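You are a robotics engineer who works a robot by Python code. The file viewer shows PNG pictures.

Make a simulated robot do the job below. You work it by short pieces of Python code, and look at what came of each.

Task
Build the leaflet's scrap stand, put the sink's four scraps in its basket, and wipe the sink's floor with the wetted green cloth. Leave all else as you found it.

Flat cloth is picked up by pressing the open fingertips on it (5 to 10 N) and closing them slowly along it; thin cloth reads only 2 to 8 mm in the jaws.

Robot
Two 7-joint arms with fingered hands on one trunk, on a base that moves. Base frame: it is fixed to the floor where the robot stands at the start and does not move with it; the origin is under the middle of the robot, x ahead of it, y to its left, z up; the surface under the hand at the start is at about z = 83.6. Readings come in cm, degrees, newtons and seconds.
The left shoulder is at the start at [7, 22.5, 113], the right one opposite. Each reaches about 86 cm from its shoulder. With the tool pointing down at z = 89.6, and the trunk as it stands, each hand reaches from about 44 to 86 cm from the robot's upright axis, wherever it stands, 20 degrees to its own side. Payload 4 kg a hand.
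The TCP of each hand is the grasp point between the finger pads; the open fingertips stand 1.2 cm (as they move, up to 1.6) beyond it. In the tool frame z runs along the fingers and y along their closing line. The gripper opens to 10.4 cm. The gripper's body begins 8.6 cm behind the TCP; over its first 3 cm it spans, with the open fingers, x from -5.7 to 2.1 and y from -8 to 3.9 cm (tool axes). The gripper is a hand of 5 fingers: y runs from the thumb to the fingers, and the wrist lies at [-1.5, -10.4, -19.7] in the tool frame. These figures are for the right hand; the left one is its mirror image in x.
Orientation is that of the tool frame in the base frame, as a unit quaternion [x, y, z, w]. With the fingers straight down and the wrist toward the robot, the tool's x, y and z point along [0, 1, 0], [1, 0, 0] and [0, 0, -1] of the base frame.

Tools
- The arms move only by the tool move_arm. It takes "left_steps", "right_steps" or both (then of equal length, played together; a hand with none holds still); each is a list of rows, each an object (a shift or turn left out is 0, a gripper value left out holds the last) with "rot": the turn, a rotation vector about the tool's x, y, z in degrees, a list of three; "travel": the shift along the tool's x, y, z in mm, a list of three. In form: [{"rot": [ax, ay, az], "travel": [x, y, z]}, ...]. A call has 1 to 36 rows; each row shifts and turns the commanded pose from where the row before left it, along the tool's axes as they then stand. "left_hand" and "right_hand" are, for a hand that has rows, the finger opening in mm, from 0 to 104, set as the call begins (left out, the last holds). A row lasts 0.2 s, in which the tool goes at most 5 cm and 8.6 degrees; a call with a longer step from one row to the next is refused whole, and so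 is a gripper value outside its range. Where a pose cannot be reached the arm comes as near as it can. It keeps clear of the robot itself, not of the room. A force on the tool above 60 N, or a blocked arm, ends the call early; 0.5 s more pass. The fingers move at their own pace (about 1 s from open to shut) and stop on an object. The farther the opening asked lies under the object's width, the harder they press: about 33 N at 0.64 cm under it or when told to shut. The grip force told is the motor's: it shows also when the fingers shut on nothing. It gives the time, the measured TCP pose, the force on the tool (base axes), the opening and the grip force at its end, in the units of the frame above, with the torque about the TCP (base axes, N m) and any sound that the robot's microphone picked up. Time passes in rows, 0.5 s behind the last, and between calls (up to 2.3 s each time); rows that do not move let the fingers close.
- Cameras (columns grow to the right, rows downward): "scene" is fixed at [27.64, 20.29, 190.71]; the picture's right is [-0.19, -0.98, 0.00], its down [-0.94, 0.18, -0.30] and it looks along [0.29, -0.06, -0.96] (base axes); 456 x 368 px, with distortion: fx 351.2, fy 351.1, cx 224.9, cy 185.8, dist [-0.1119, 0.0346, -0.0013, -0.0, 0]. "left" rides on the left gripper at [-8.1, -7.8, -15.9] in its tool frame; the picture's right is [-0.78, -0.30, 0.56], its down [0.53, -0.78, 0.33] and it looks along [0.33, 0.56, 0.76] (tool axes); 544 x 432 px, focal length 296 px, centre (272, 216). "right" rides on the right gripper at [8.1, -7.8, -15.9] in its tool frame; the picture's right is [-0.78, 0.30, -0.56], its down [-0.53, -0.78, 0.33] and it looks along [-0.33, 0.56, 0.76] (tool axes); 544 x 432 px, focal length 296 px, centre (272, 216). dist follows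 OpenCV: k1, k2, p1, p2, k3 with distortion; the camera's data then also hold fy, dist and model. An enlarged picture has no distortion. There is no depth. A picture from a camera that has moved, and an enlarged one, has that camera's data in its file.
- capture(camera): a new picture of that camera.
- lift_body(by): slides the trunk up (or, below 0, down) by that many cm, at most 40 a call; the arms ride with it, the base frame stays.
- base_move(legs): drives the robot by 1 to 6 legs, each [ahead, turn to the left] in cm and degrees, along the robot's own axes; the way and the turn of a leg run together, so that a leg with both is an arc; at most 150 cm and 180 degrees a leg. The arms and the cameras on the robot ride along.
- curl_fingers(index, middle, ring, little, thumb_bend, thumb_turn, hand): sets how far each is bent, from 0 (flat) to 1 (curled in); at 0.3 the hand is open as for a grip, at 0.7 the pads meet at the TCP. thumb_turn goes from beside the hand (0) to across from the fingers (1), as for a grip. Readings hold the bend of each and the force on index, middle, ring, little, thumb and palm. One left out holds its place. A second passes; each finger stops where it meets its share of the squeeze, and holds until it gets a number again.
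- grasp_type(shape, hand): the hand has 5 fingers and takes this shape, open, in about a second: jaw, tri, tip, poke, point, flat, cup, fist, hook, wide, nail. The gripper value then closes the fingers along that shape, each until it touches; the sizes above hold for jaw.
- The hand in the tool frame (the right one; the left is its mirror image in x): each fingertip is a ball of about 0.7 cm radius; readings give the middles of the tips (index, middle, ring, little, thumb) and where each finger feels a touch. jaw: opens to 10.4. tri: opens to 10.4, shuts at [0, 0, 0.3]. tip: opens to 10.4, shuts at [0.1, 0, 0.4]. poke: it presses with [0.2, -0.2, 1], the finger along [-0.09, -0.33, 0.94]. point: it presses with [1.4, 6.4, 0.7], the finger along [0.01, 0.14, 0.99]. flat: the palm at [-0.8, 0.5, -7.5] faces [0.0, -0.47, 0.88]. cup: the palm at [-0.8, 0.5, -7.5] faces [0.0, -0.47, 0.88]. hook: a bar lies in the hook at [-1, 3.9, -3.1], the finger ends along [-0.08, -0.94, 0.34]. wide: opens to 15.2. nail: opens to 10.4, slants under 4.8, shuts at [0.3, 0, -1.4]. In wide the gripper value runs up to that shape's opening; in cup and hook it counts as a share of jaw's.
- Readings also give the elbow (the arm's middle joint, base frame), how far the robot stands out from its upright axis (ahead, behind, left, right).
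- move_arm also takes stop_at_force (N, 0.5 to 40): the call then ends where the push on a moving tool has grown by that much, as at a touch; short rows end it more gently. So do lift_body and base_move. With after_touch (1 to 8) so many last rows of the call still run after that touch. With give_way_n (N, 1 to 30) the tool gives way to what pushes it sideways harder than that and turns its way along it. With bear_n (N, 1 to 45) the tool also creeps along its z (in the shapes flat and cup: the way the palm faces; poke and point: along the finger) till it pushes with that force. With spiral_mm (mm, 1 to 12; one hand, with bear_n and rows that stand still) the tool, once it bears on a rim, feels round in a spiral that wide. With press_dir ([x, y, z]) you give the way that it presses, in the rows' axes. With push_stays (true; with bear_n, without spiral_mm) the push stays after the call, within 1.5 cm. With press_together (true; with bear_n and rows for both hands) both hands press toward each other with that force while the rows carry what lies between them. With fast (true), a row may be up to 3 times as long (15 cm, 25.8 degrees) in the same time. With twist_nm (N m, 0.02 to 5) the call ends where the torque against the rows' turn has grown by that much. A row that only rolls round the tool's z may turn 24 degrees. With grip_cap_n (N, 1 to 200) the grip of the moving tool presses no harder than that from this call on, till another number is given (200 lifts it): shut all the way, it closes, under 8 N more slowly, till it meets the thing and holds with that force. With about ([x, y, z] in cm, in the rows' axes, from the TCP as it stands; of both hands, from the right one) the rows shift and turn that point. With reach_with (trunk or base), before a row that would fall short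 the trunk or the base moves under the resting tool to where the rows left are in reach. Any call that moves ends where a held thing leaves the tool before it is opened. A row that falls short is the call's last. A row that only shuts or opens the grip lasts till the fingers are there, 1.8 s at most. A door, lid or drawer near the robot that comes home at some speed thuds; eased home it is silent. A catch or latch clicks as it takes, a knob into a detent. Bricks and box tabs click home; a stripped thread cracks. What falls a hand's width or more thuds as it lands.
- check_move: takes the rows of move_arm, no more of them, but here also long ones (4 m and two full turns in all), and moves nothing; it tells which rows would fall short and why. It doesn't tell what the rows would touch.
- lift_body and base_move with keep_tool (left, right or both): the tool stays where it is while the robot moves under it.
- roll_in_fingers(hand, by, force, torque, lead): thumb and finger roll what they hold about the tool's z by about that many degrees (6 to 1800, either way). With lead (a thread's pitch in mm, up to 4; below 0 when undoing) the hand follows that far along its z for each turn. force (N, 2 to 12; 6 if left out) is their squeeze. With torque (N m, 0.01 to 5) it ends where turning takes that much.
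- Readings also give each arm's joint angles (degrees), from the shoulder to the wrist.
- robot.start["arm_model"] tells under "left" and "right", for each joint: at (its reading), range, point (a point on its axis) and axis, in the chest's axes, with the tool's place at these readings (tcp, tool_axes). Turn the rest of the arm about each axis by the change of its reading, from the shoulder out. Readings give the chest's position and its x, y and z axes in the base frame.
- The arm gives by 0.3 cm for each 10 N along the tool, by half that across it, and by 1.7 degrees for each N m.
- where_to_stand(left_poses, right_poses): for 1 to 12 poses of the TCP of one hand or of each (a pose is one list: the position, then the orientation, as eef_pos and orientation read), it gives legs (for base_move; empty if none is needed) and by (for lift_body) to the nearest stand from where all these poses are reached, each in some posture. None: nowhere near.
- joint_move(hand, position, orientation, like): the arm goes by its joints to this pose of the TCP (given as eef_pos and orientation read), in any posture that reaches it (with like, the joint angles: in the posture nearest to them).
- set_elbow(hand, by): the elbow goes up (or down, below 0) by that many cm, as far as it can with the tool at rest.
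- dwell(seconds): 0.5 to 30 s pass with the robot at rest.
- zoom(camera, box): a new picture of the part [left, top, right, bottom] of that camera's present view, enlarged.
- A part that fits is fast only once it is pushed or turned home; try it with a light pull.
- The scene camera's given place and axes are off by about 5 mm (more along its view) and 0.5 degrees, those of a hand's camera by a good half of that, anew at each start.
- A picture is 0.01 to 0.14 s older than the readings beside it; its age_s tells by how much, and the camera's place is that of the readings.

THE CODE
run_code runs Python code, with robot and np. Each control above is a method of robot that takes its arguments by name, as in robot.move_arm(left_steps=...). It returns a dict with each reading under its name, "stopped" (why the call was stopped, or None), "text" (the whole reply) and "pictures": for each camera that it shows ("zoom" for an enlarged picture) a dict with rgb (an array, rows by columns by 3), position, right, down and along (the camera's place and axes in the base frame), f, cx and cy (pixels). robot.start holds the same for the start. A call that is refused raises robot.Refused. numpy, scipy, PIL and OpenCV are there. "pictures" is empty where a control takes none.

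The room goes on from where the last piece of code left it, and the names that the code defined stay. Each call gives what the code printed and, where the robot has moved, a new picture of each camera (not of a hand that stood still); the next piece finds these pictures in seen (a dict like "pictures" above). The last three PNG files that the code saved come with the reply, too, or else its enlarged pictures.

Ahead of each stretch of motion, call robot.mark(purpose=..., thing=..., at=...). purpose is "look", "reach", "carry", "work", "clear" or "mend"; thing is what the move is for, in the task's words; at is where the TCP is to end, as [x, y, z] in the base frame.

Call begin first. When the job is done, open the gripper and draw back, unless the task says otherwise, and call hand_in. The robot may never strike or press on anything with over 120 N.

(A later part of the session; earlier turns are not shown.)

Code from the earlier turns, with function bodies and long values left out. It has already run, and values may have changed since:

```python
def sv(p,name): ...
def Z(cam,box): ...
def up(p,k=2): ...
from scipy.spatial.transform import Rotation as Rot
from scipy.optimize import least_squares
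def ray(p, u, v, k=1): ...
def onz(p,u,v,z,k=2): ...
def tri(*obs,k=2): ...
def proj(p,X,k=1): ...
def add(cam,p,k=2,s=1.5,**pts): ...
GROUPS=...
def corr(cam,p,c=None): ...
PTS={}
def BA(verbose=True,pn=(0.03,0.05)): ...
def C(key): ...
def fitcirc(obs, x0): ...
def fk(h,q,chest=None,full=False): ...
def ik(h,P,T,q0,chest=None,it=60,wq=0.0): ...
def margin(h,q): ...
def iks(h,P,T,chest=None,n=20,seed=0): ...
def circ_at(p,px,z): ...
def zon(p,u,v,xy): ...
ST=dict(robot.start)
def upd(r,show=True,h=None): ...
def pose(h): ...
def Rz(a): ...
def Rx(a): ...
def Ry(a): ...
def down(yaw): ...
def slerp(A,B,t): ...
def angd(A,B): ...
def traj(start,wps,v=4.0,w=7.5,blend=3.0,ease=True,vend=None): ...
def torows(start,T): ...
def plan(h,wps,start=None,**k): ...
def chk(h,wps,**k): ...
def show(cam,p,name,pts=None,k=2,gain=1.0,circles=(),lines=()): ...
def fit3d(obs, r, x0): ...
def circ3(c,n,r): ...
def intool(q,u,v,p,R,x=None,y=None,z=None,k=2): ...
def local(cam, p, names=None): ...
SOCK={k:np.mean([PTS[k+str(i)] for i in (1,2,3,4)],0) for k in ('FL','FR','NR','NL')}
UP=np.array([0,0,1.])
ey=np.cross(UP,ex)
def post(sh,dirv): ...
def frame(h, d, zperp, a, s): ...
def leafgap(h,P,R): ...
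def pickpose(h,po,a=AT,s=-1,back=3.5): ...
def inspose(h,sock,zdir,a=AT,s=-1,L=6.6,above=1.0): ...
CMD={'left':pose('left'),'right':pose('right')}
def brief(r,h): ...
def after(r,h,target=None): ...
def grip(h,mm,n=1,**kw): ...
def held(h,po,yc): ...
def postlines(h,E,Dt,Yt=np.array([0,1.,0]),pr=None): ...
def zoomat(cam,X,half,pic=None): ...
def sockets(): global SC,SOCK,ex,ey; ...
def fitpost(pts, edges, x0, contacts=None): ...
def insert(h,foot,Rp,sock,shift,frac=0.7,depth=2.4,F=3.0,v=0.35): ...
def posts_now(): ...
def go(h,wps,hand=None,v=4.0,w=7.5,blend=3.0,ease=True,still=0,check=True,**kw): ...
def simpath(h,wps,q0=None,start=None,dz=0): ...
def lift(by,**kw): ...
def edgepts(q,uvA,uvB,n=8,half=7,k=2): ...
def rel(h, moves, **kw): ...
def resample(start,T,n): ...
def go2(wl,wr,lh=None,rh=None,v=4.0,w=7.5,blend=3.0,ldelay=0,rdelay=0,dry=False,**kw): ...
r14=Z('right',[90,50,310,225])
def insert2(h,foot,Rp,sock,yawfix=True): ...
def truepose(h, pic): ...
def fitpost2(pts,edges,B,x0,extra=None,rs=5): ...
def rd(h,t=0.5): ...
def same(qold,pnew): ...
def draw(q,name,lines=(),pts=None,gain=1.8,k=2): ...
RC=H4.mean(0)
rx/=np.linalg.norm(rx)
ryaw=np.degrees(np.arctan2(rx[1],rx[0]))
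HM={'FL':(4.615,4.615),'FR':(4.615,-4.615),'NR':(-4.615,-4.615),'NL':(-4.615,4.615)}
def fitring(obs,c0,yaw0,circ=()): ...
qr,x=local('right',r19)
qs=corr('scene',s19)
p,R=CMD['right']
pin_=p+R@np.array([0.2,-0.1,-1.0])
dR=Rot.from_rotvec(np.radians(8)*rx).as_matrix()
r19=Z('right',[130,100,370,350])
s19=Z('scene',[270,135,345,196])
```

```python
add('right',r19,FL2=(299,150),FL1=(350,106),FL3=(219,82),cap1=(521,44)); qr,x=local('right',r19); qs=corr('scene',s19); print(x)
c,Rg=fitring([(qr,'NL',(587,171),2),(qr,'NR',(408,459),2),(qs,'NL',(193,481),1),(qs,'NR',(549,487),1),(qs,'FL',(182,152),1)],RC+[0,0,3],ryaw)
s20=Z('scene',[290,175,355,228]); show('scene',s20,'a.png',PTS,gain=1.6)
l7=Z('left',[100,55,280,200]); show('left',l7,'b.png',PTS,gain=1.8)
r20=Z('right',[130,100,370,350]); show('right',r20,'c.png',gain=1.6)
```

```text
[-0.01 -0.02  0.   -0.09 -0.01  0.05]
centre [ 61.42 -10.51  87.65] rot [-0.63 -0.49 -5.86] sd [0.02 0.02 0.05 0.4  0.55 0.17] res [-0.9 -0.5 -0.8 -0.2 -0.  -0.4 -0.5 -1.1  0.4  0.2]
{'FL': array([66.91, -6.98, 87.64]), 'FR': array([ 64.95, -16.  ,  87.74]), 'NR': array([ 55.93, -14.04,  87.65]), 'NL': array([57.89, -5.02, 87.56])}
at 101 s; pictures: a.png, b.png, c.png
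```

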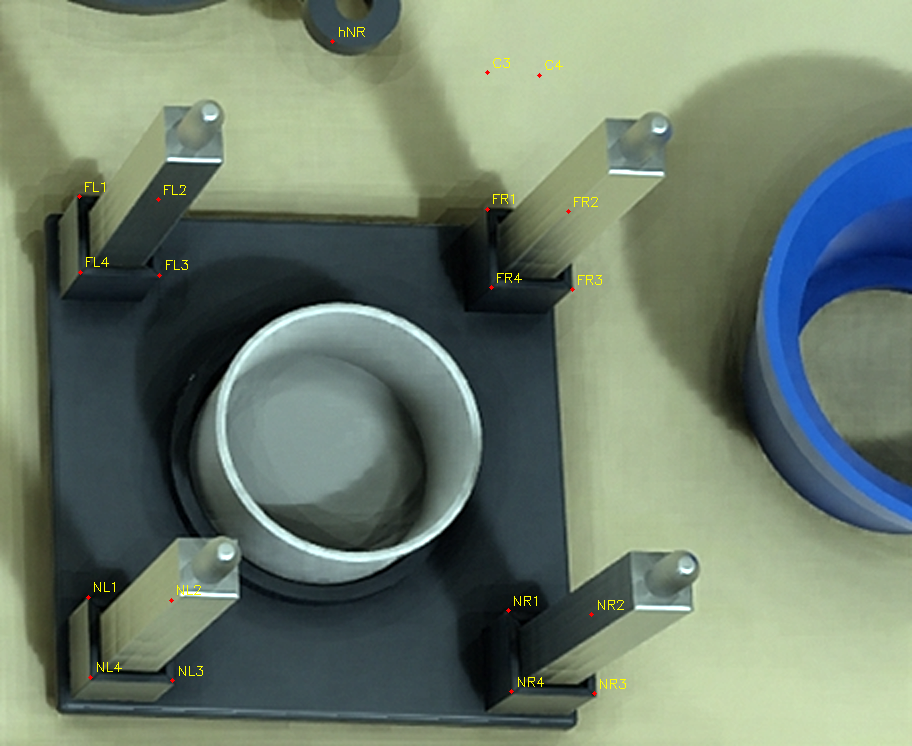

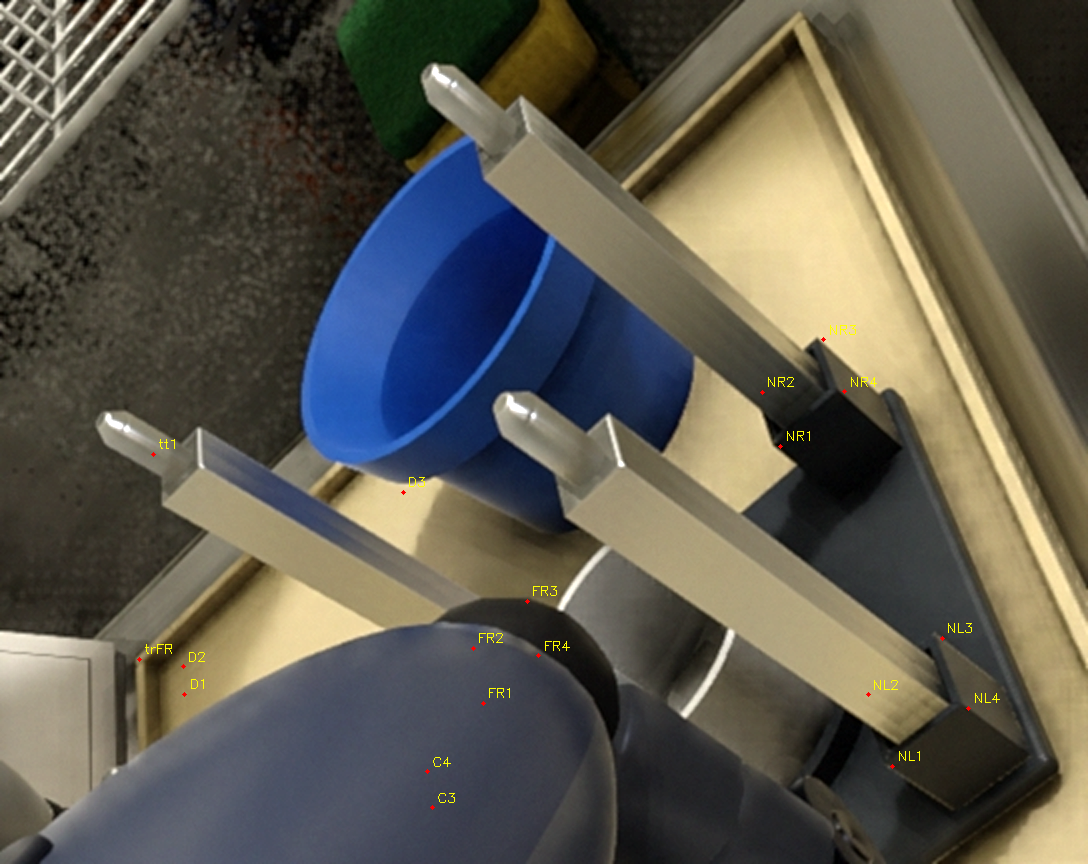

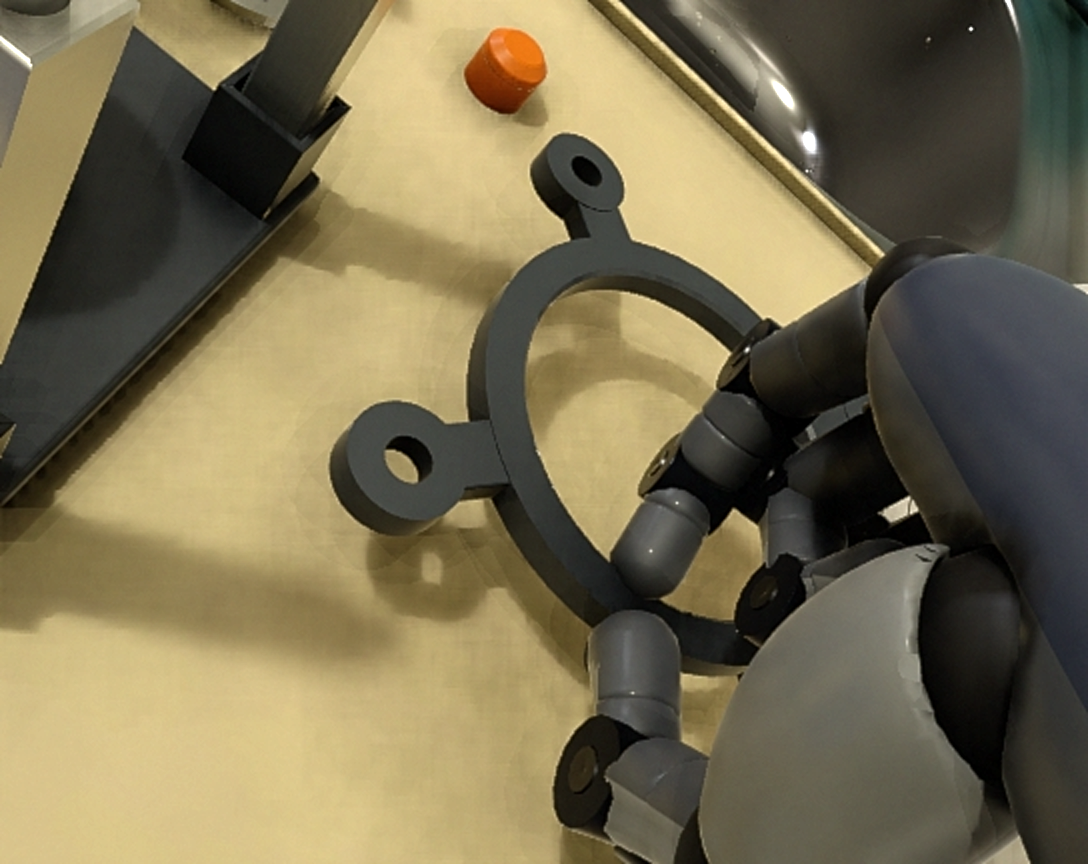

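```python
add('scene',s20,pFL=(211,111),pFR=(659,125),pNR=(686,564),pNL=(227,549),s=1.2)
add('left',l7,pNL=(505,404),pNR=(432,72),pFR=(106,421),NL4=(963,705),NL3=(934,633),NR3=(818,339),NR4=(838,390),NR1=(775,444),NL1=(886,763),s=2)
add('right',r14,pFL=(944,210),pFR=(757,455),s=2)
GROUPS.append(['pFL','pFR','pNR','pNL'])
sd=BA(pn=(0.08,0.15)); sockets()
PIN={k:PTS['p'+k] for k in HM}; print({k:(PIN[k],(PIN[k]-SOCK[k])[:2]) for k in HM})
def pinframe():
    X=np.array([PIN[k] for k in HM]); M=np.array([HM[k] for k in HM]); c_=X.mean(0); Y=X[:,:2]-c_[:2]
    a=np.arctan2((M[:,0]*Y[:,1]-M[:,1]*Y[:,0]).sum(),(M*Y).sum()); print('pin misfit',Y-M@Rz(np.degrees(a))[:2,:2].T); return c_,np.degrees(a)
PC,pyaw=pinframe(); print(PC,pyaw)
qr,x=local('right',r19); qs=corr('scene',s19)
c,Rg=fitring([(qr,'NL',(587,171),2),(qr,'NR',(408,459),2),(qs,'NL',(193,481),1),(qs,'NR',(549,487),1),(qs,'FL',(182,152),1)],RC+[0,0,3],ryaw)
pt,Rt=truepose('right',r19); CMD['right']=(pt,Rt)
dR=Rz(pyaw)@Rg.T; Pt=PC+[0,0,0.7+0.5]+dR@(pt-c); R2=dR@Rt
robot.mark(purpose='carry',thing='ring',at=list(Pt-[0,0,2]))
r=go('right',[(np.r_[pt[:2]+[-1,0],Pt[2]+1.5],Rt),(Pt+[0,0,1.2],R2),(Pt,R2)],v=2.2,blend=2.5)
s21=Z('scene',[290,170,355,223]); show('scene',s21,'a.png',{k:PIN[k] for k in PIN},gain=1.6)
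l8=Z('left',[80,40,260,185]); show('left',l8,'b.png',{k:PIN[k] for k in PIN},gain=1.8)
r21=Z('right',[130,100,370,350]); show('right',r21,'c.png',PTS,gain=1.6)
```

```text
scene [-0.25  0.58  0.07 -0.21  0.15  0.11] sd [0.21 0.21 0.2  0.11 0.11 0.08]
left [ 0.02  0.24  0.04 -0.16  0.03 -0.13] sd [0.05 0.05 0.07 0.1  0.1  0.1 ]
right [-0.11 -0.39  0.25  0.34 -0.11  0.11] sd [0.04 0.04 0.05 0.08 0.07 0.07]
rms 1.581435863372088 worst [('left', 'tt2', array([0.6, 7.3])), ('right', 'ti1', array([-0.1, -5.9])), ('right', 'tt1', array([2.9, 4.2])), ('right', 'FL4', array([-1.5,  4.9])), ('right', 'A3', array([-3.5, -3.3]))]
{'FL': (array([51.79, -7.55, 96.45]), array([-0.02,  0.01])), 'FR': (array([ 49.7 , -16.52,  96.45]), array([-0.  ,  0.02])), 'NR': (array([ 40.72, -14.42,  96.45]), array([-0.03,  0.02])), 'NL': (array([42.81, -5.46, 96.45]), array([-0.03, -0.  ]))}
pin misfit [[-0.01 -0.01]
 [-0.    0.01]
 [ 0.01  0.02]
 [ 0.   -0.02]]
[ 46.26 -10.99  96.45] -13.099378183080576
centre [ 61.42 -10.51  87.62] rot [-0.66 -0.3  -5.9 ] sd [0.02 0.02 0.05 0.4  0.55 0.17] res [-0.9 -0.5 -1.  -0.3 -0.1 -0.5 -0.3 -1.1  0.2  0.1]
{'FL': array([66.92, -6.98, 87.6 ]), 'FR': array([ 64.95, -16.  ,  87.7 ]), 'NR': array([ 55.93, -14.03,  87.65]), 'NL': array([57.9 , -5.02, 87.54])}
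t=104.0 right pos=[45.61, -14.84, 96.58] F=[1.2, 0.1, -0.5] T=[-0.02, 0.01, 0.02] w=0.23 gf=14.0 ff=[12.8, 0.0, 0.0, 0.1, 12.9, 0.0] q=[59.4, 58.8, -60.1, 112.0, 104.6, -61.4, -39.8] elbow=[23.15, -49.65, 110.41] chest=[0.04, -0.02, 119.07]
  tips [[0.33, 0.66, -1.3], [-0.87, -0.16, -5.98], [-2.47, -0.33, -6.48], [-3.68, -0.5, -6.95], [0.15, -1.12, -1.5]] touch [[0.05, 0.21, -0.74], None, None, None, [0.0, -0.62, -0.9]]
  err [-0.08  0.   -0.06] 0.3 rows 14
at 104 s; pictures: scene, right, a.png, b.png, c.png
```

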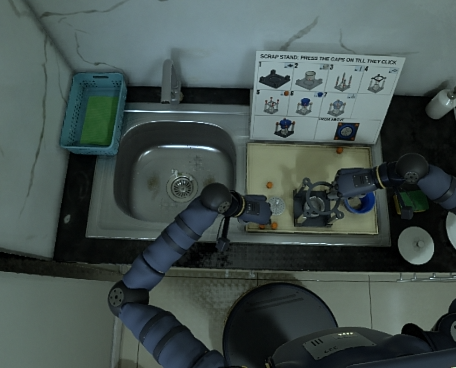

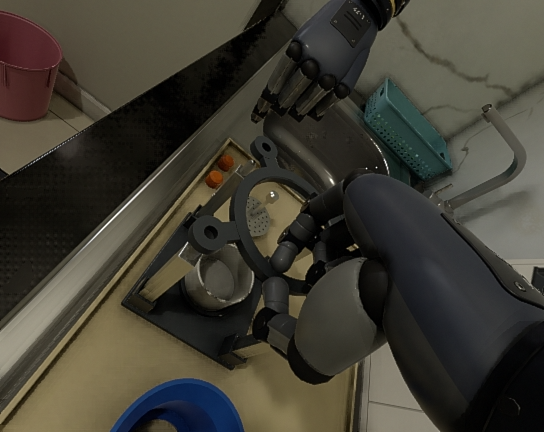

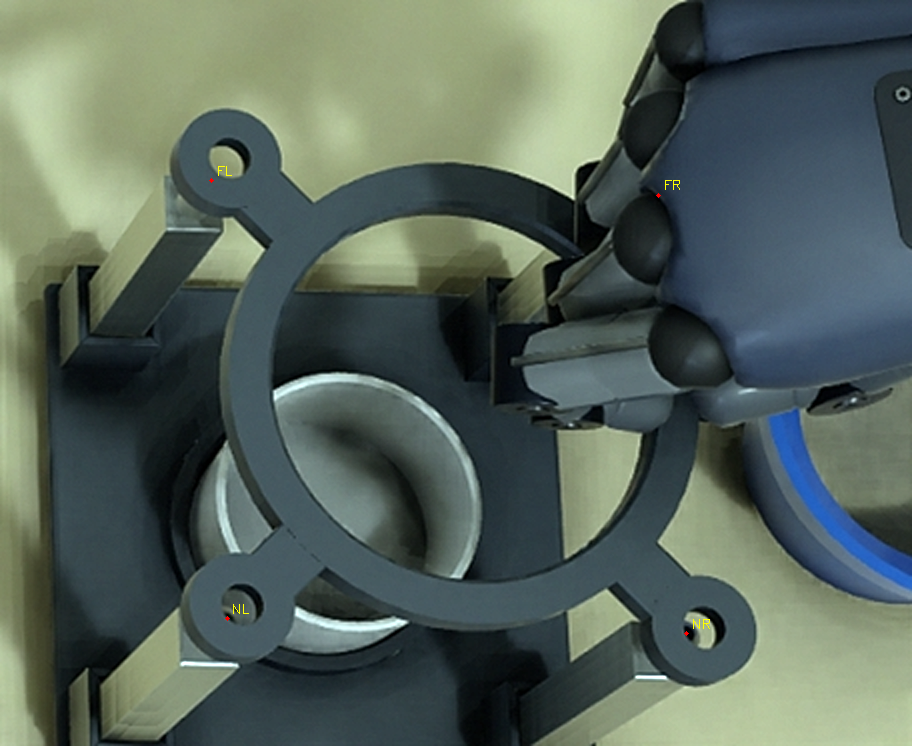

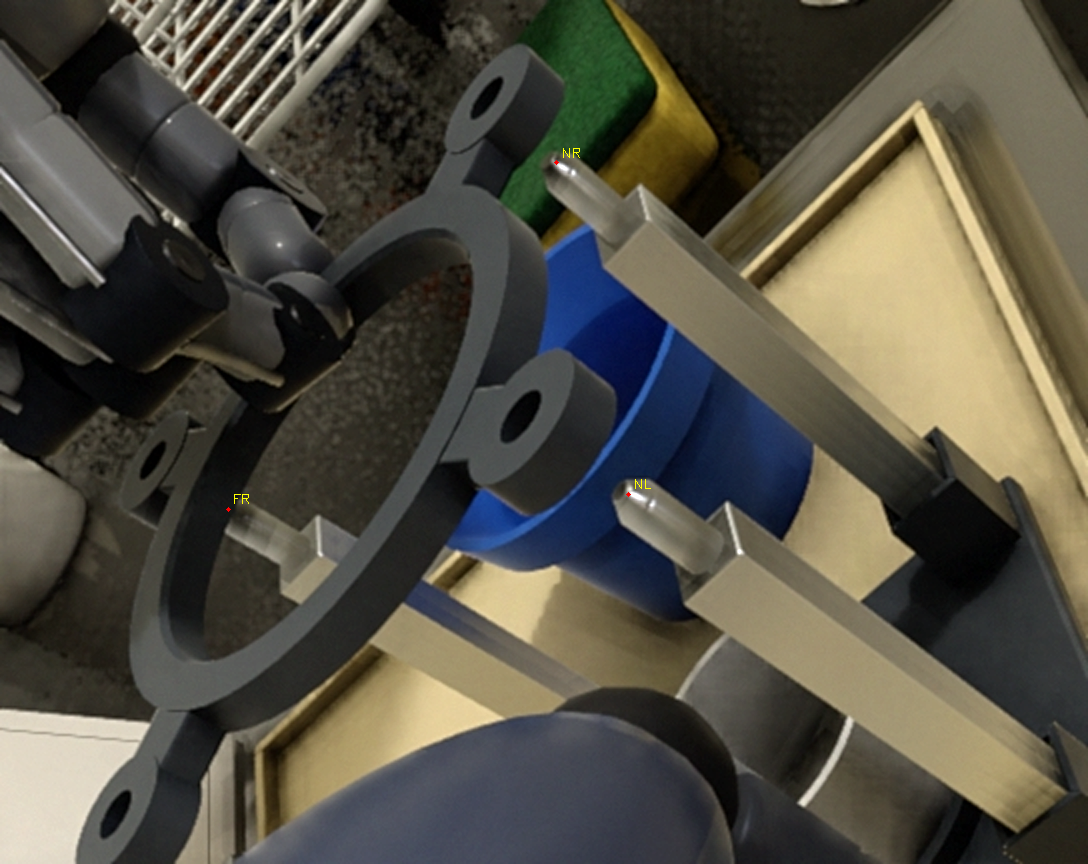

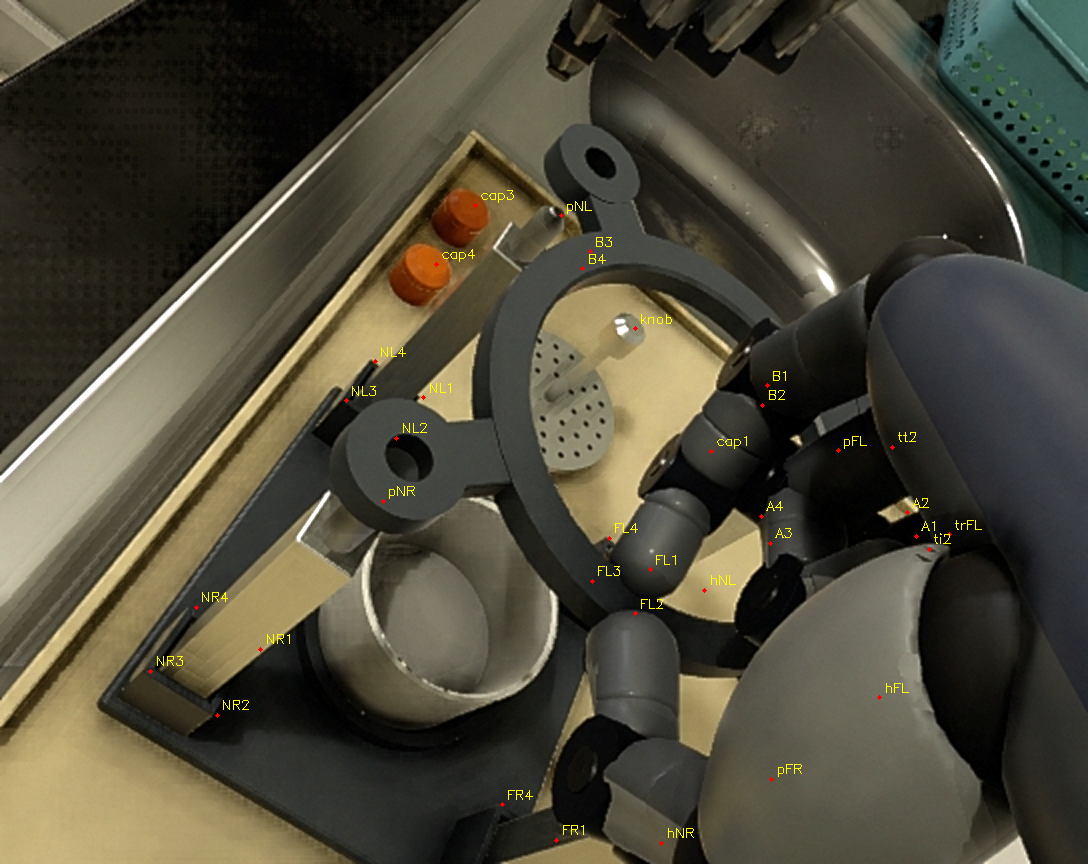

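```python
ql7,_=local('left',l7); ql=same(ql7,l8); qs=corr('scene',s21); print(proj(ql,[PIN['NR'],PIN['NL']],2))
c,Rg=fitring([(ql,'NR',(487,97),2),(ql,'NL',(521,417),2),(ql,'FR',(153,461),2),(ql,'FL',(116,814),2),(qs,'NL',(242,605),1),(qs,'NR',(704,628),1),(qs,'FL',(230,159),1)],PC+[0,0,1.2],pyaw)
for k,v in HM.items(): print(k,c+Rg@np.r_[v,0]-PIN[k])
```

```text
[[551.46 161.61]
 [624.19 492.98]]
centre [ 46.13 -10.88  98.07] rot [ 2.58 -0.22 -0.41] sd [0.01 0.01 0.02 0.17 0.17 0.1 ] res [ 1.1 -0.8  1.1 -1.2  0.5 -0.7 -0.   0.4 -0.2 -0.7  0.4 -0.5 -0.8 -1.1]
{'FL': array([51.7 , -7.48, 98.3 ]), 'FR': array([ 49.54, -16.44,  97.88]), 'NR': array([ 40.57, -14.29,  97.85]), 'NL': array([42.72, -5.32, 98.26])}
FL [-0.09  0.07  1.85]
FR [-0.16  0.07  1.43]
NR [-0.16  0.13  1.4 ]
NL [-0.09  0.14  1.82]
at 104 s; pictures: none, as the robot has not moved
```

```python
p,R=CMD['right']; dR=Rz(pyaw)@Rg.T
robot.mark(purpose='work',thing='ring',at=list(p-[0,0,2.2]))
r=go('right',[(PC+[0,0,0.95]+dR@(p-c),dR@R)],v=0.4,w=1.2,ease=False)
s21=Z('scene',[290,170,355,223]); show('scene',s21,'a.png',{k:PIN[k] for k in PIN},gain=1.6)
l8=Z('left',[80,45,260,190]); ql=same(ql7,l8); draw(ql,'b.png',pts={k:PIN[k]+[0,0,.95] for k in PIN})
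```

```text
t=104.9 right pos=[45.62, -14.99, 96.16] F=[0.6, 0.6, 0.9] T=[0.0, 0.0, -0.01] w=0.23 gf=14.2 ff=[12.9, 0.1, 0.0, 0.0, 12.9, 0.1] q=[60.4, 57.7, -61.2, 111.5, 102.5, -63.3, -38.2] elbow=[24.21, -49.5, 110.64] chest=[0.02, -0.03, 119.08]
  tips [[0.33, 0.66, -1.3], [-0.87, -0.16, -5.98], [-2.47, -0.33, -6.48], [-3.68, -0.5, -6.95], [0.15, -1.12, -1.5]] touch [[0.11, 0.2, -0.8], None, None, None, [-0.09, -0.59, -0.91]]
  err [-0.17  0.02  0.04] 0.34 rows 3
at 105 s; pictures: scene, right, a.png, b.png
```

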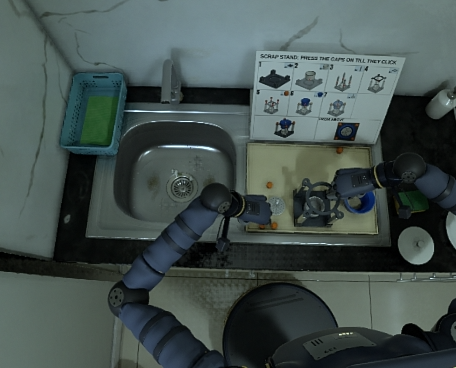

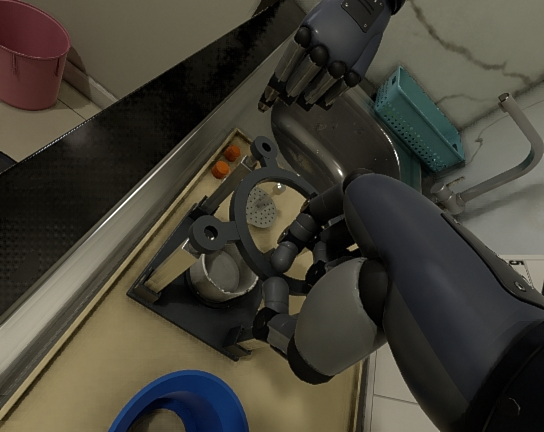

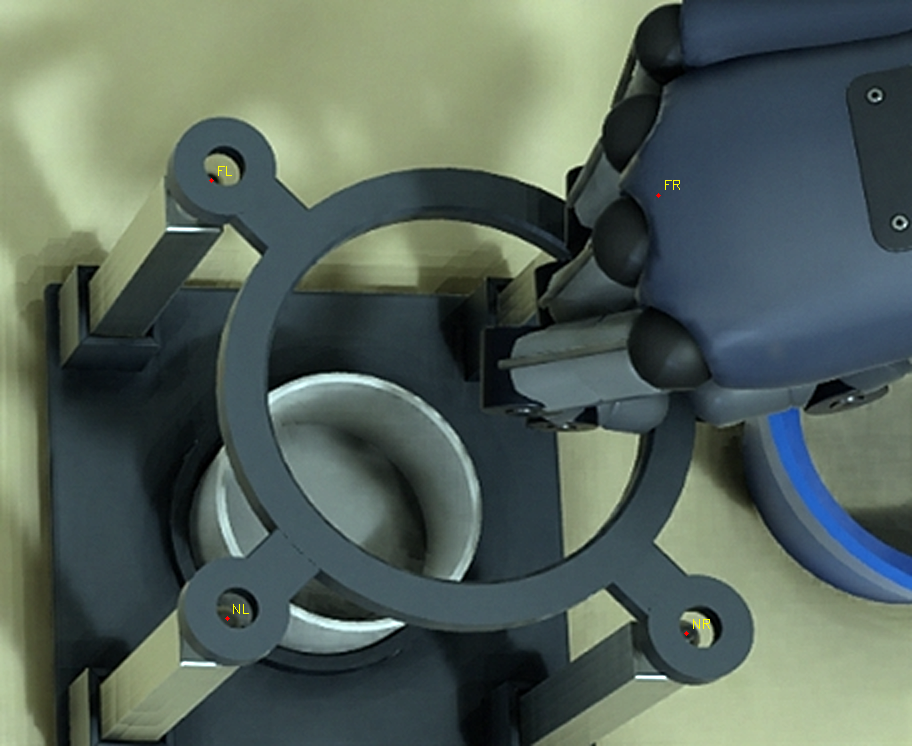

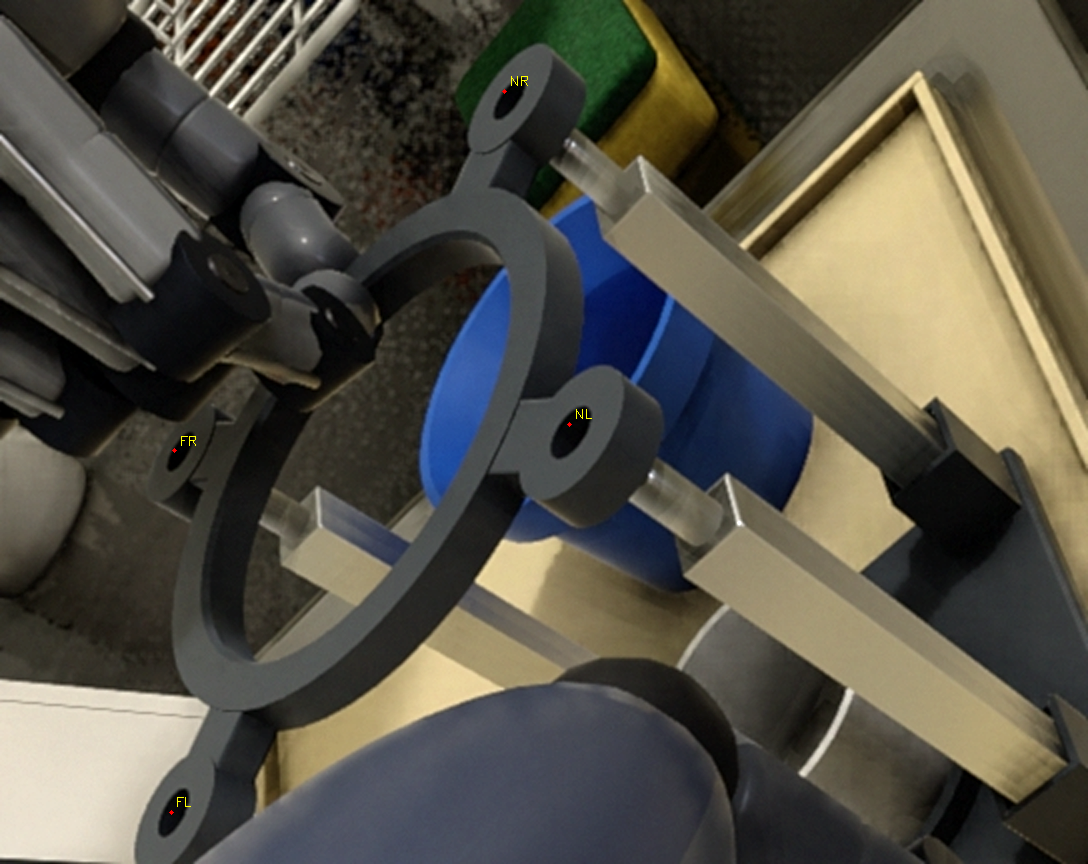

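```python
z0=pose('right')[0][2]
r=rel('right',[[0,0,-.2]]*3+[[0,0,-.3]]*3+[[0,0,-.2]]*3,stop_at_force=3); print('went',z0-pose('right')[0][2])
l8=Z('left',[90,55,270,200]); ql=same(ql7,l8); draw(ql,'b.png',pts={k:PIN[k]-[0,0,.75] for k in PIN})
```

```text
t=107.3 right pos=[45.73, -14.91, 94.37] F=[-0.3, 0.3, 0.4] T=[-0.02, 0.02, -0.02] w=0.27 gf=13.7 ff=[12.5, 0.0, 0.0, 0.1, 12.6, 0.1] q=[59.9, 57.9, -63.3, 111.1, 102.1, -61.0, -39.6] elbow=[23.67, -49.63, 110.07] chest=[-0.01, -0.02, 119.02]
  tips [[0.33, 0.66, -1.3], [-0.87, -0.16, -5.98], [-2.47, -0.33, -6.48], [-3.68, -0.5, -6.95], [0.15, -1.12, -1.5]] touch [[0.06, 0.16, -0.81], None, None, None, [0.01, -0.57, -0.88]]
  >> stopped in row 9 (right hand): the force on the tool changed by as much as was asked; the commanded pose now lies on the row's line, as far along as the tool got
went 1.789999999999992
at 107 s; pictures: scene, right, b.png
```

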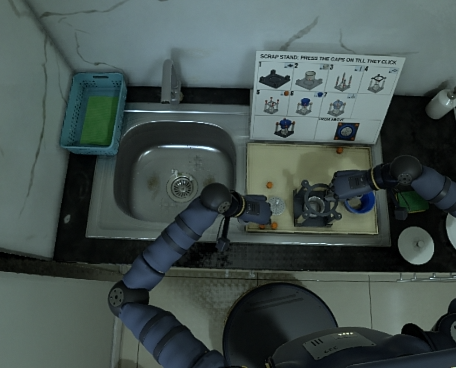

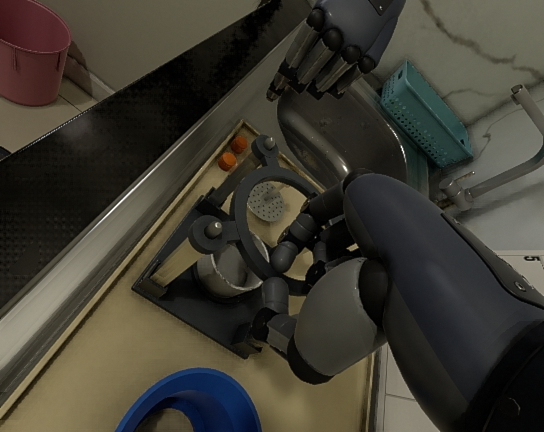

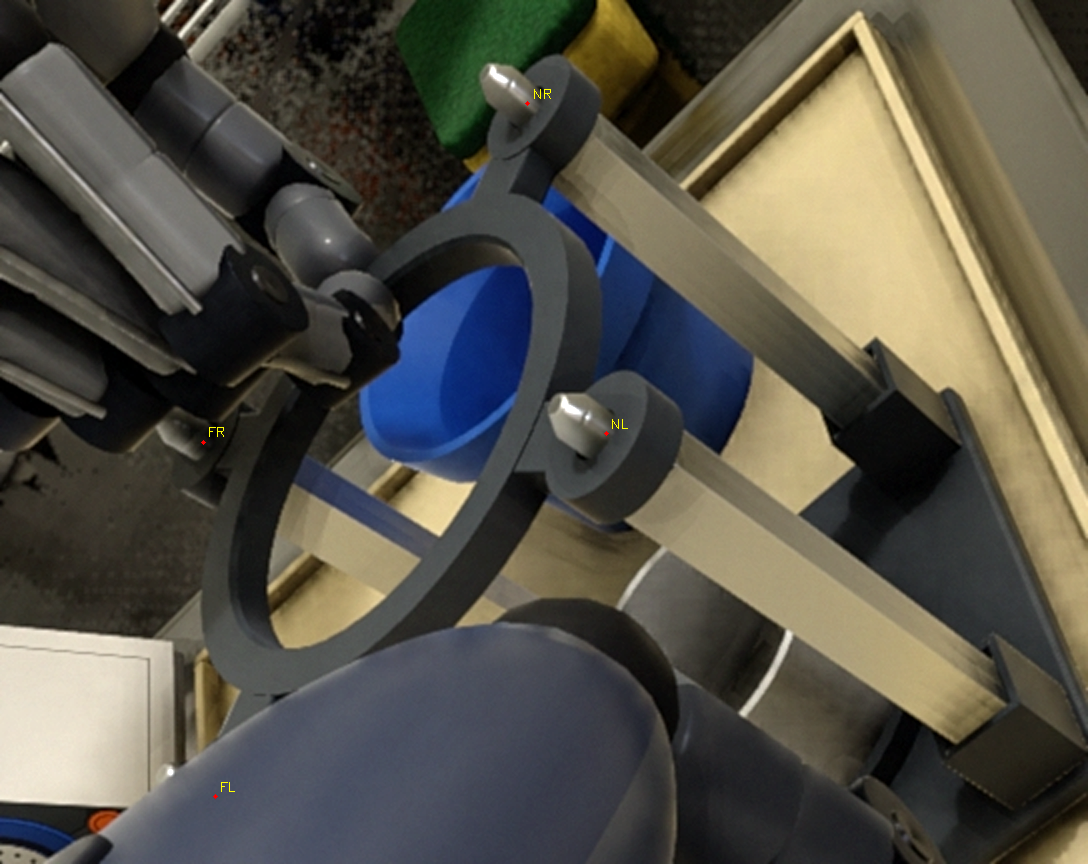

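```python
for k in ('cap1','cap2','cap3','cap4'): print(k,PTS[k])
def cappose(h,X,tilt,yaw=None):
    # fingers toward the middle; wrist leaning toward the robot by tilt
    R=down((90 if h=='right' else -90)+(pyaw if yaw is None else yaw)); R=Rot.from_rotvec(-np.radians(tilt)*ey).as_matrix()@R
    return np.r_[X[:2],X[2]-0.6]-R@np.array([0,0,0.35]),R
Pc,Rc=cappose('right',PTS['cap2'],16); print(Pc,Rc[:,2],leafgap('right',Pc,Rc))
robot.mark(purpose='clear',thing='ring',at=list(CMD['right'][0]+[0,0,4]))
r=grip('right',20)
p,R=CMD['right']
r=go('right',[(p+[0,0,3],R),(p+[5,-6,4.5],slerp(R,Rc,.4))],v=3)
robot.mark(purpose='reach',thing='cap',at=list(Pc))
r=upd(robot.grasp_type(shape='tip',hand='right'),False)
r=go('right',[(Pc+[-2.5,0,8],Rc),(Pc+[-0.4,0,2.5],Rc)],hand=30)
r22=Z('right',[190,210,330,340]); show('right',r22,'a.png',PTS,gain=1.6)
l8=Z('left',[90,55,270,200]); ql=same(ql7,l8); draw(ql,'b.png',pts={k:PIN[k]-[0,0,.75] for k in PIN})
```

```text
cap1 [56.18  0.37 85.66]
cap2 [ 63.26 -25.08  85.66]
cap3 [44.18  5.56 85.66]
cap4 [43.46  1.84 85.66]
[ 63.17 -25.06  85.4 ] [ 0.27 -0.06 -0.96] {'wrist': 11.8, 'cam': 17.3, 'palm7': 4.0, 'palm5': 2.4, 'palm12': 8.2}
t=108.8 right pos=[45.74, -14.91, 94.33] F=[-0.01, 0.15, 0.0] T=[-0.03, -0.01, 0.01] w=1.99 gf=0.0 ff=[0.0, 0.0, 0.0, 0.0, 0.0, 0.0] q=[59.8, 57.9, -63.3, 111.0, 102.1, -61.0, -39.7] elbow=[23.67, -49.63, 110.07] chest=[0.01, -0.03, 119.02]
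t=110.3 right pos=[50.62, -20.96, 98.81] F=[0.1, 0.6, 0.1] T=[0.02, -0.01, 0.0] w=1.99 gf=0.0 ff=[0.1, 0.0, 0.1, 0.1, 0.0, 0.0] q=[64.6, 60.3, -59.1, 104.3, 103.4, -67.3, -45.5] elbow=[23.76, -50.52, 112.13] chest=[0.01, -0.04, 119.02]
  err [-0.11 -0.05 -0.06] 0.36 rows 5
t=113.0 right pos=[62.84, -24.98, 87.93] F=[-0.2, -0.8, 0.0] T=[-0.03, 0.02, 0.02] w=2.83 gf=0.0 ff=[0.0, 0.0, 0.0, 0.0, 0.1, 0.0] q=[59.7, 47.6, -62.1, 77.3, 93.8, -57.3, -64.9] elbow=[27.85, -45.67, 107.89] chest=[0.01, -0.04, 119.18]
  err [0.07 0.08 0.03] 0.44 rows 6
at 113 s; pictures: scene, right, a.png, b.png
```

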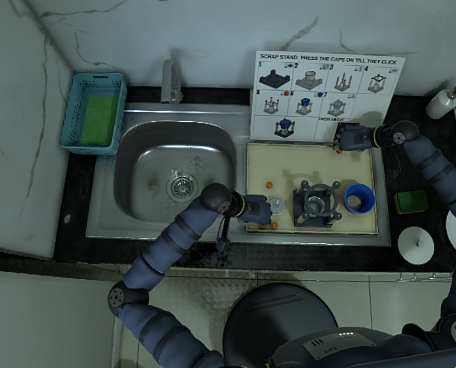

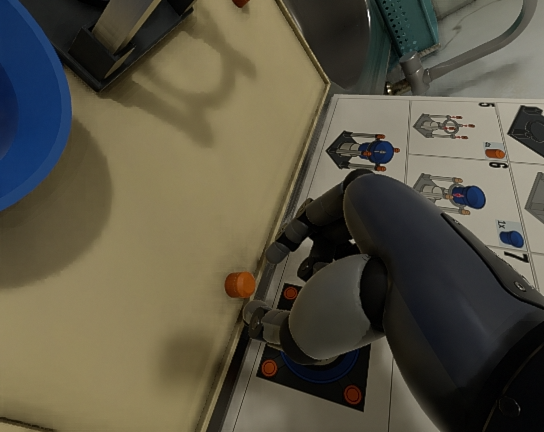

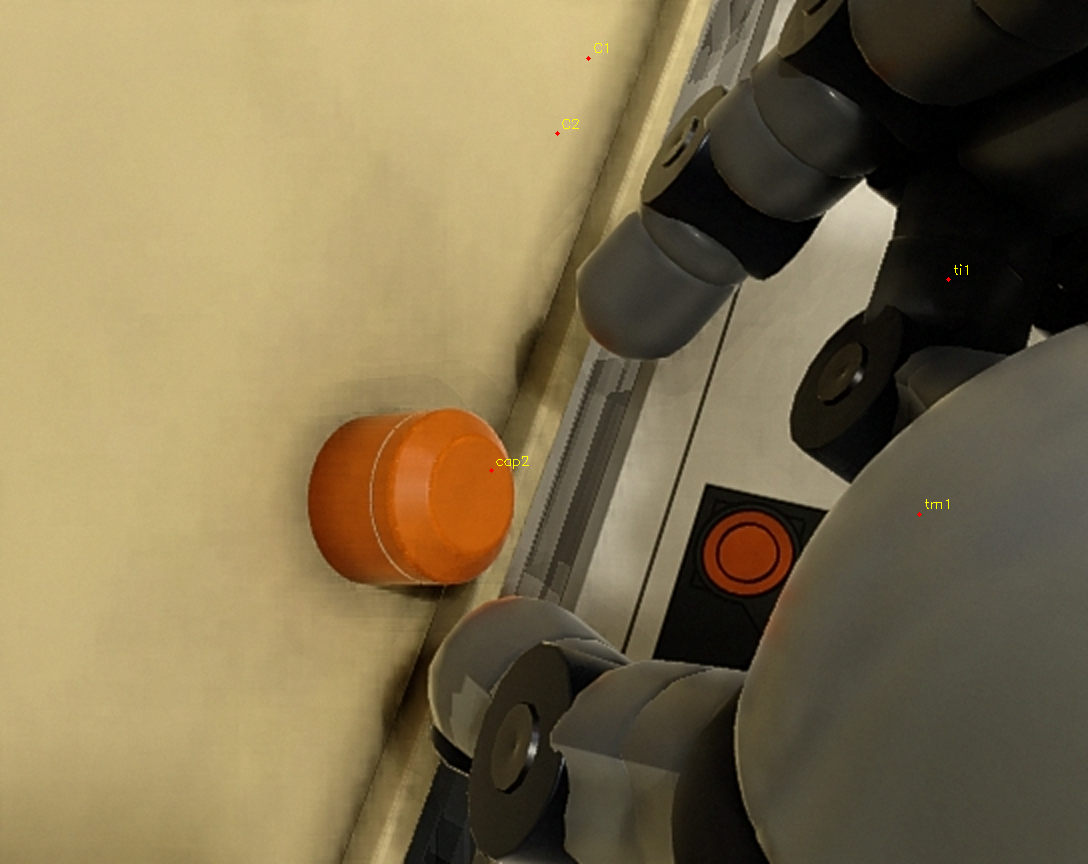

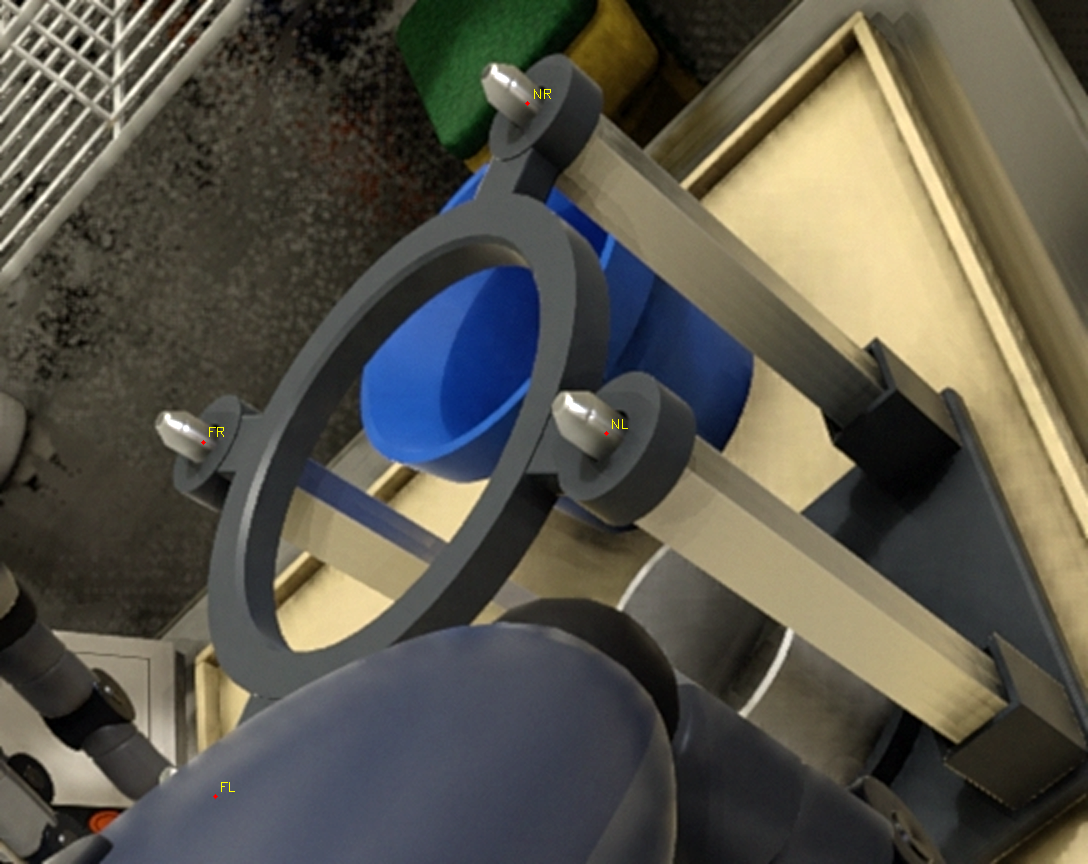

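```python
def capgrab(h,pic,uv,tilt,ztop=85.64,yaw=None):
    q=corr(h,pic); X=onz(q,uv[0],uv[1],ztop); print('cap at',X); CMD[h]=pose(h)
    Pc,Rc=cappose(h,X,tilt,yaw)
    r=go(h,[(Pc+[0,0,1.3],Rc),(Pc-[0,0,.15],Rc)],v=0.7,blend=.4,stop_at_force=2.5)
    r=grip(h,0,n=4,grip_cap_n=20); return X
X=capgrab('right',r22,(472,494),16)
r23=Z('right',[200,220,320,330]); show('right',r23,'a.png',gain=1.6)
```

```text
cap at [ 63.08 -25.38  85.64]
t=115.1 right pos=[63.05, -25.56, 85.46] F=[-0.3, -1.1, 0.4] T=[-0.04, 0.02, -0.04] w=3.11 gf=0.0 ff=[0.1, 0.1, 0.0, 0.1, 0.9, 0.0] q=[57.2, 46.9, -61.8, 75.3, 93.5, -54.9, -67.4] elbow=[27.51, -45.55, 107.01] chest=[-0.0, -0.03, 119.18]
  tips [[-0.03, 2.25, 0.37], [-0.92, -0.43, -4.75], [-2.51, -0.68, -5.5], [-3.58, -0.74, -6.22], [-0.05, -2.33, 0.29]] touch [None, None, None, None, [0.29, -2.59, 1.28]]
  >> stopped in row 6 (right hand): the force on the tool changed by as much as was asked; the commanded pose now lies on the row's line, as far along as the tool got
  err [ 0.06 -0.2   0.23] 0.26 rows 6
t=116.6 right pos=[63.05, -25.57, 85.45] F=[0.09, 0.13, 0.68] T=[-0.02, -0.02, 0.0] w=1.26 gf=9.1 ff=[10.7, 0.0, 0.0, 0.0, 10.0, 0.1] q=[57.2, 46.9, -61.9, 75.3, 93.5, -54.9, -67.4] elbow=[27.77, -45.24, 107.31] chest=[-0.0, -0.03, 119.18]
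  tips [[0.11, 1.29, 0.44], [-0.78, -0.26, -5.2], [-2.54, -0.65, -6.07], [-3.57, -0.85, -6.49], [0.04, -1.31, 0.29]] touch [[0.04, 0.81, 0.27], None, None, None, [0.01, -0.79, 0.17]]
at 117 s; pictures: scene, right, a.png
```

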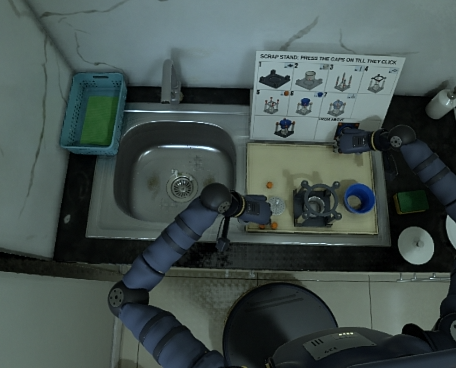

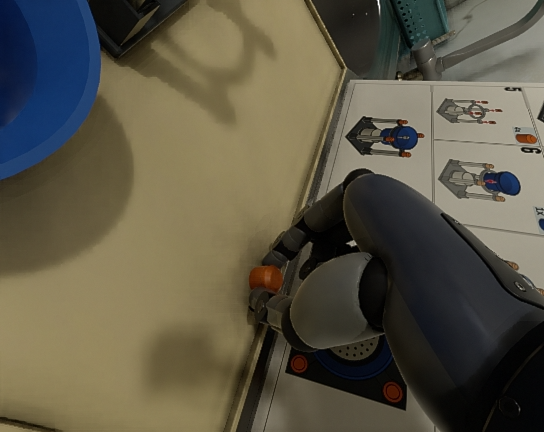

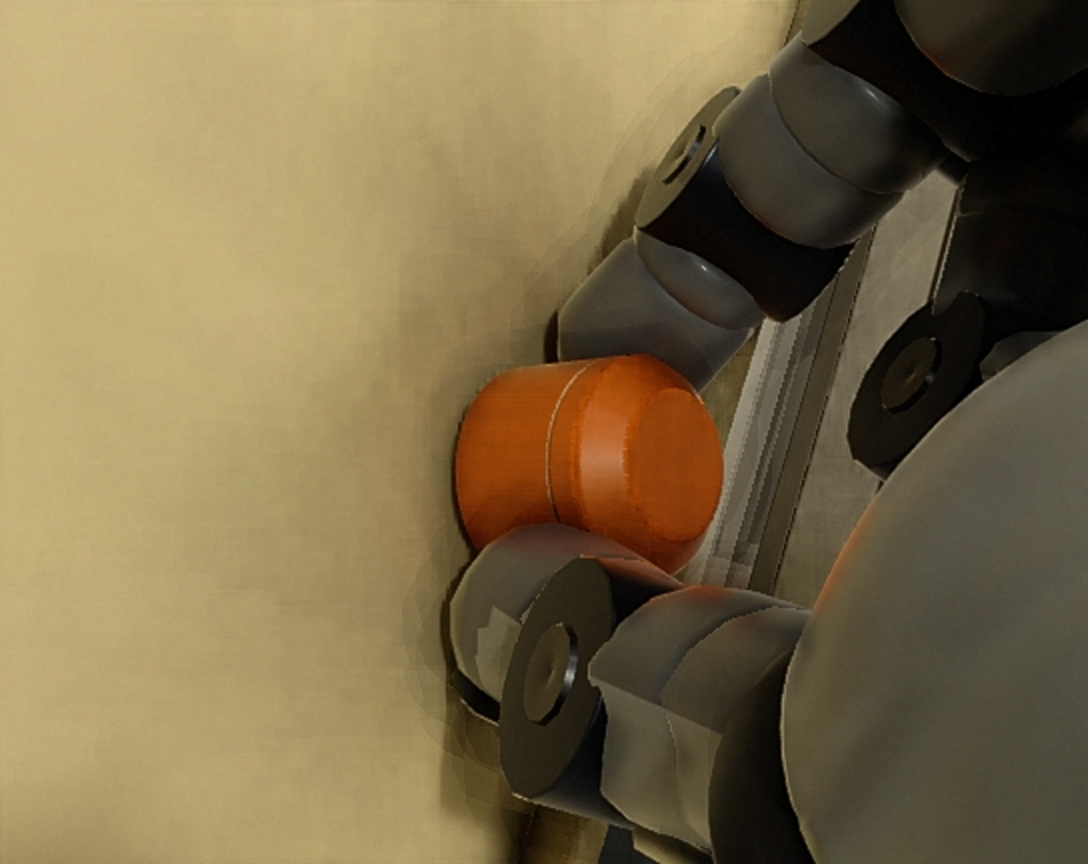

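```python
def capheld(h,pic,uv):
    p,R=pose(h); t=ST[h+'_touch']; yc=(t[0][1]+t[4][1])/2
    T=R.T@(onz(corr(h,pic),uv[0],uv[1],85.64)-p); print('top in tool',T,'yc',yc); return T-1.53*(R.T@UP),R.T@UP
Cb,Ca=capheld('right',r23,(672,462))
p,R=CMD['right']; Pt=PIN['FR']+[0,0,0.5]-R@Cb
robot.mark(purpose='carry',thing='cap',at=list(Pt-[0,0,1.3]))
r=go('right',[(p+[-1.2,0,5],R),(Pt+[2.5,-2.5,2.5],R),(Pt+[0,0,1.2],R),(Pt,R)],v=3.5,blend=2)
def capshow(h,pin,ql_):
    a=Z(h,[215,230,305,310] if h=='right' else [239,230,329,310]); show(h,a,'a.png',{pin:PIN[pin]},gain=1.8); return a
r24=capshow('right','FR',None)
l9=Z('left',[80,100,160,164]); ql=same(ql7,l9); draw(ql,'b.png',pts={'FR':PIN['FR']},lines=[[PIN['FR'],PIN['FR']+[0,0,2.5]]])
```

```text
top in tool [-0.3   0.17 -0.11] yc 0.010000000000000009
t=118.8 right pos=[48.94, -16.4, 98.16] F=[0.2, -0.7, -0.3] T=[-0.03, 0.0, 0.02] w=1.37 gf=9.0 ff=[8.5, 0.1, 0.2, 0.0, 8.1, 0.1] q=[63.7, 59.0, -61.4, 119.4, 81.2, -61.3, -26.0] elbow=[23.94, -50.05, 111.69] chest=[-0.03, -0.14, 119.14]
  tips [[0.05, 1.29, 0.34], [-0.79, -0.2, -5.89], [-2.48, -0.36, -6.65], [-3.72, -0.61, -7.06], [0.04, -1.31, 0.29]] touch [[0.11, 0.86, 0.28], None, None, None, [-0.06, -0.78, 0.18]]
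  err [-0.48  0.22 -0.13] 0.0 rows 9
at 119 s; pictures: scene, right, a.png, b.png
```

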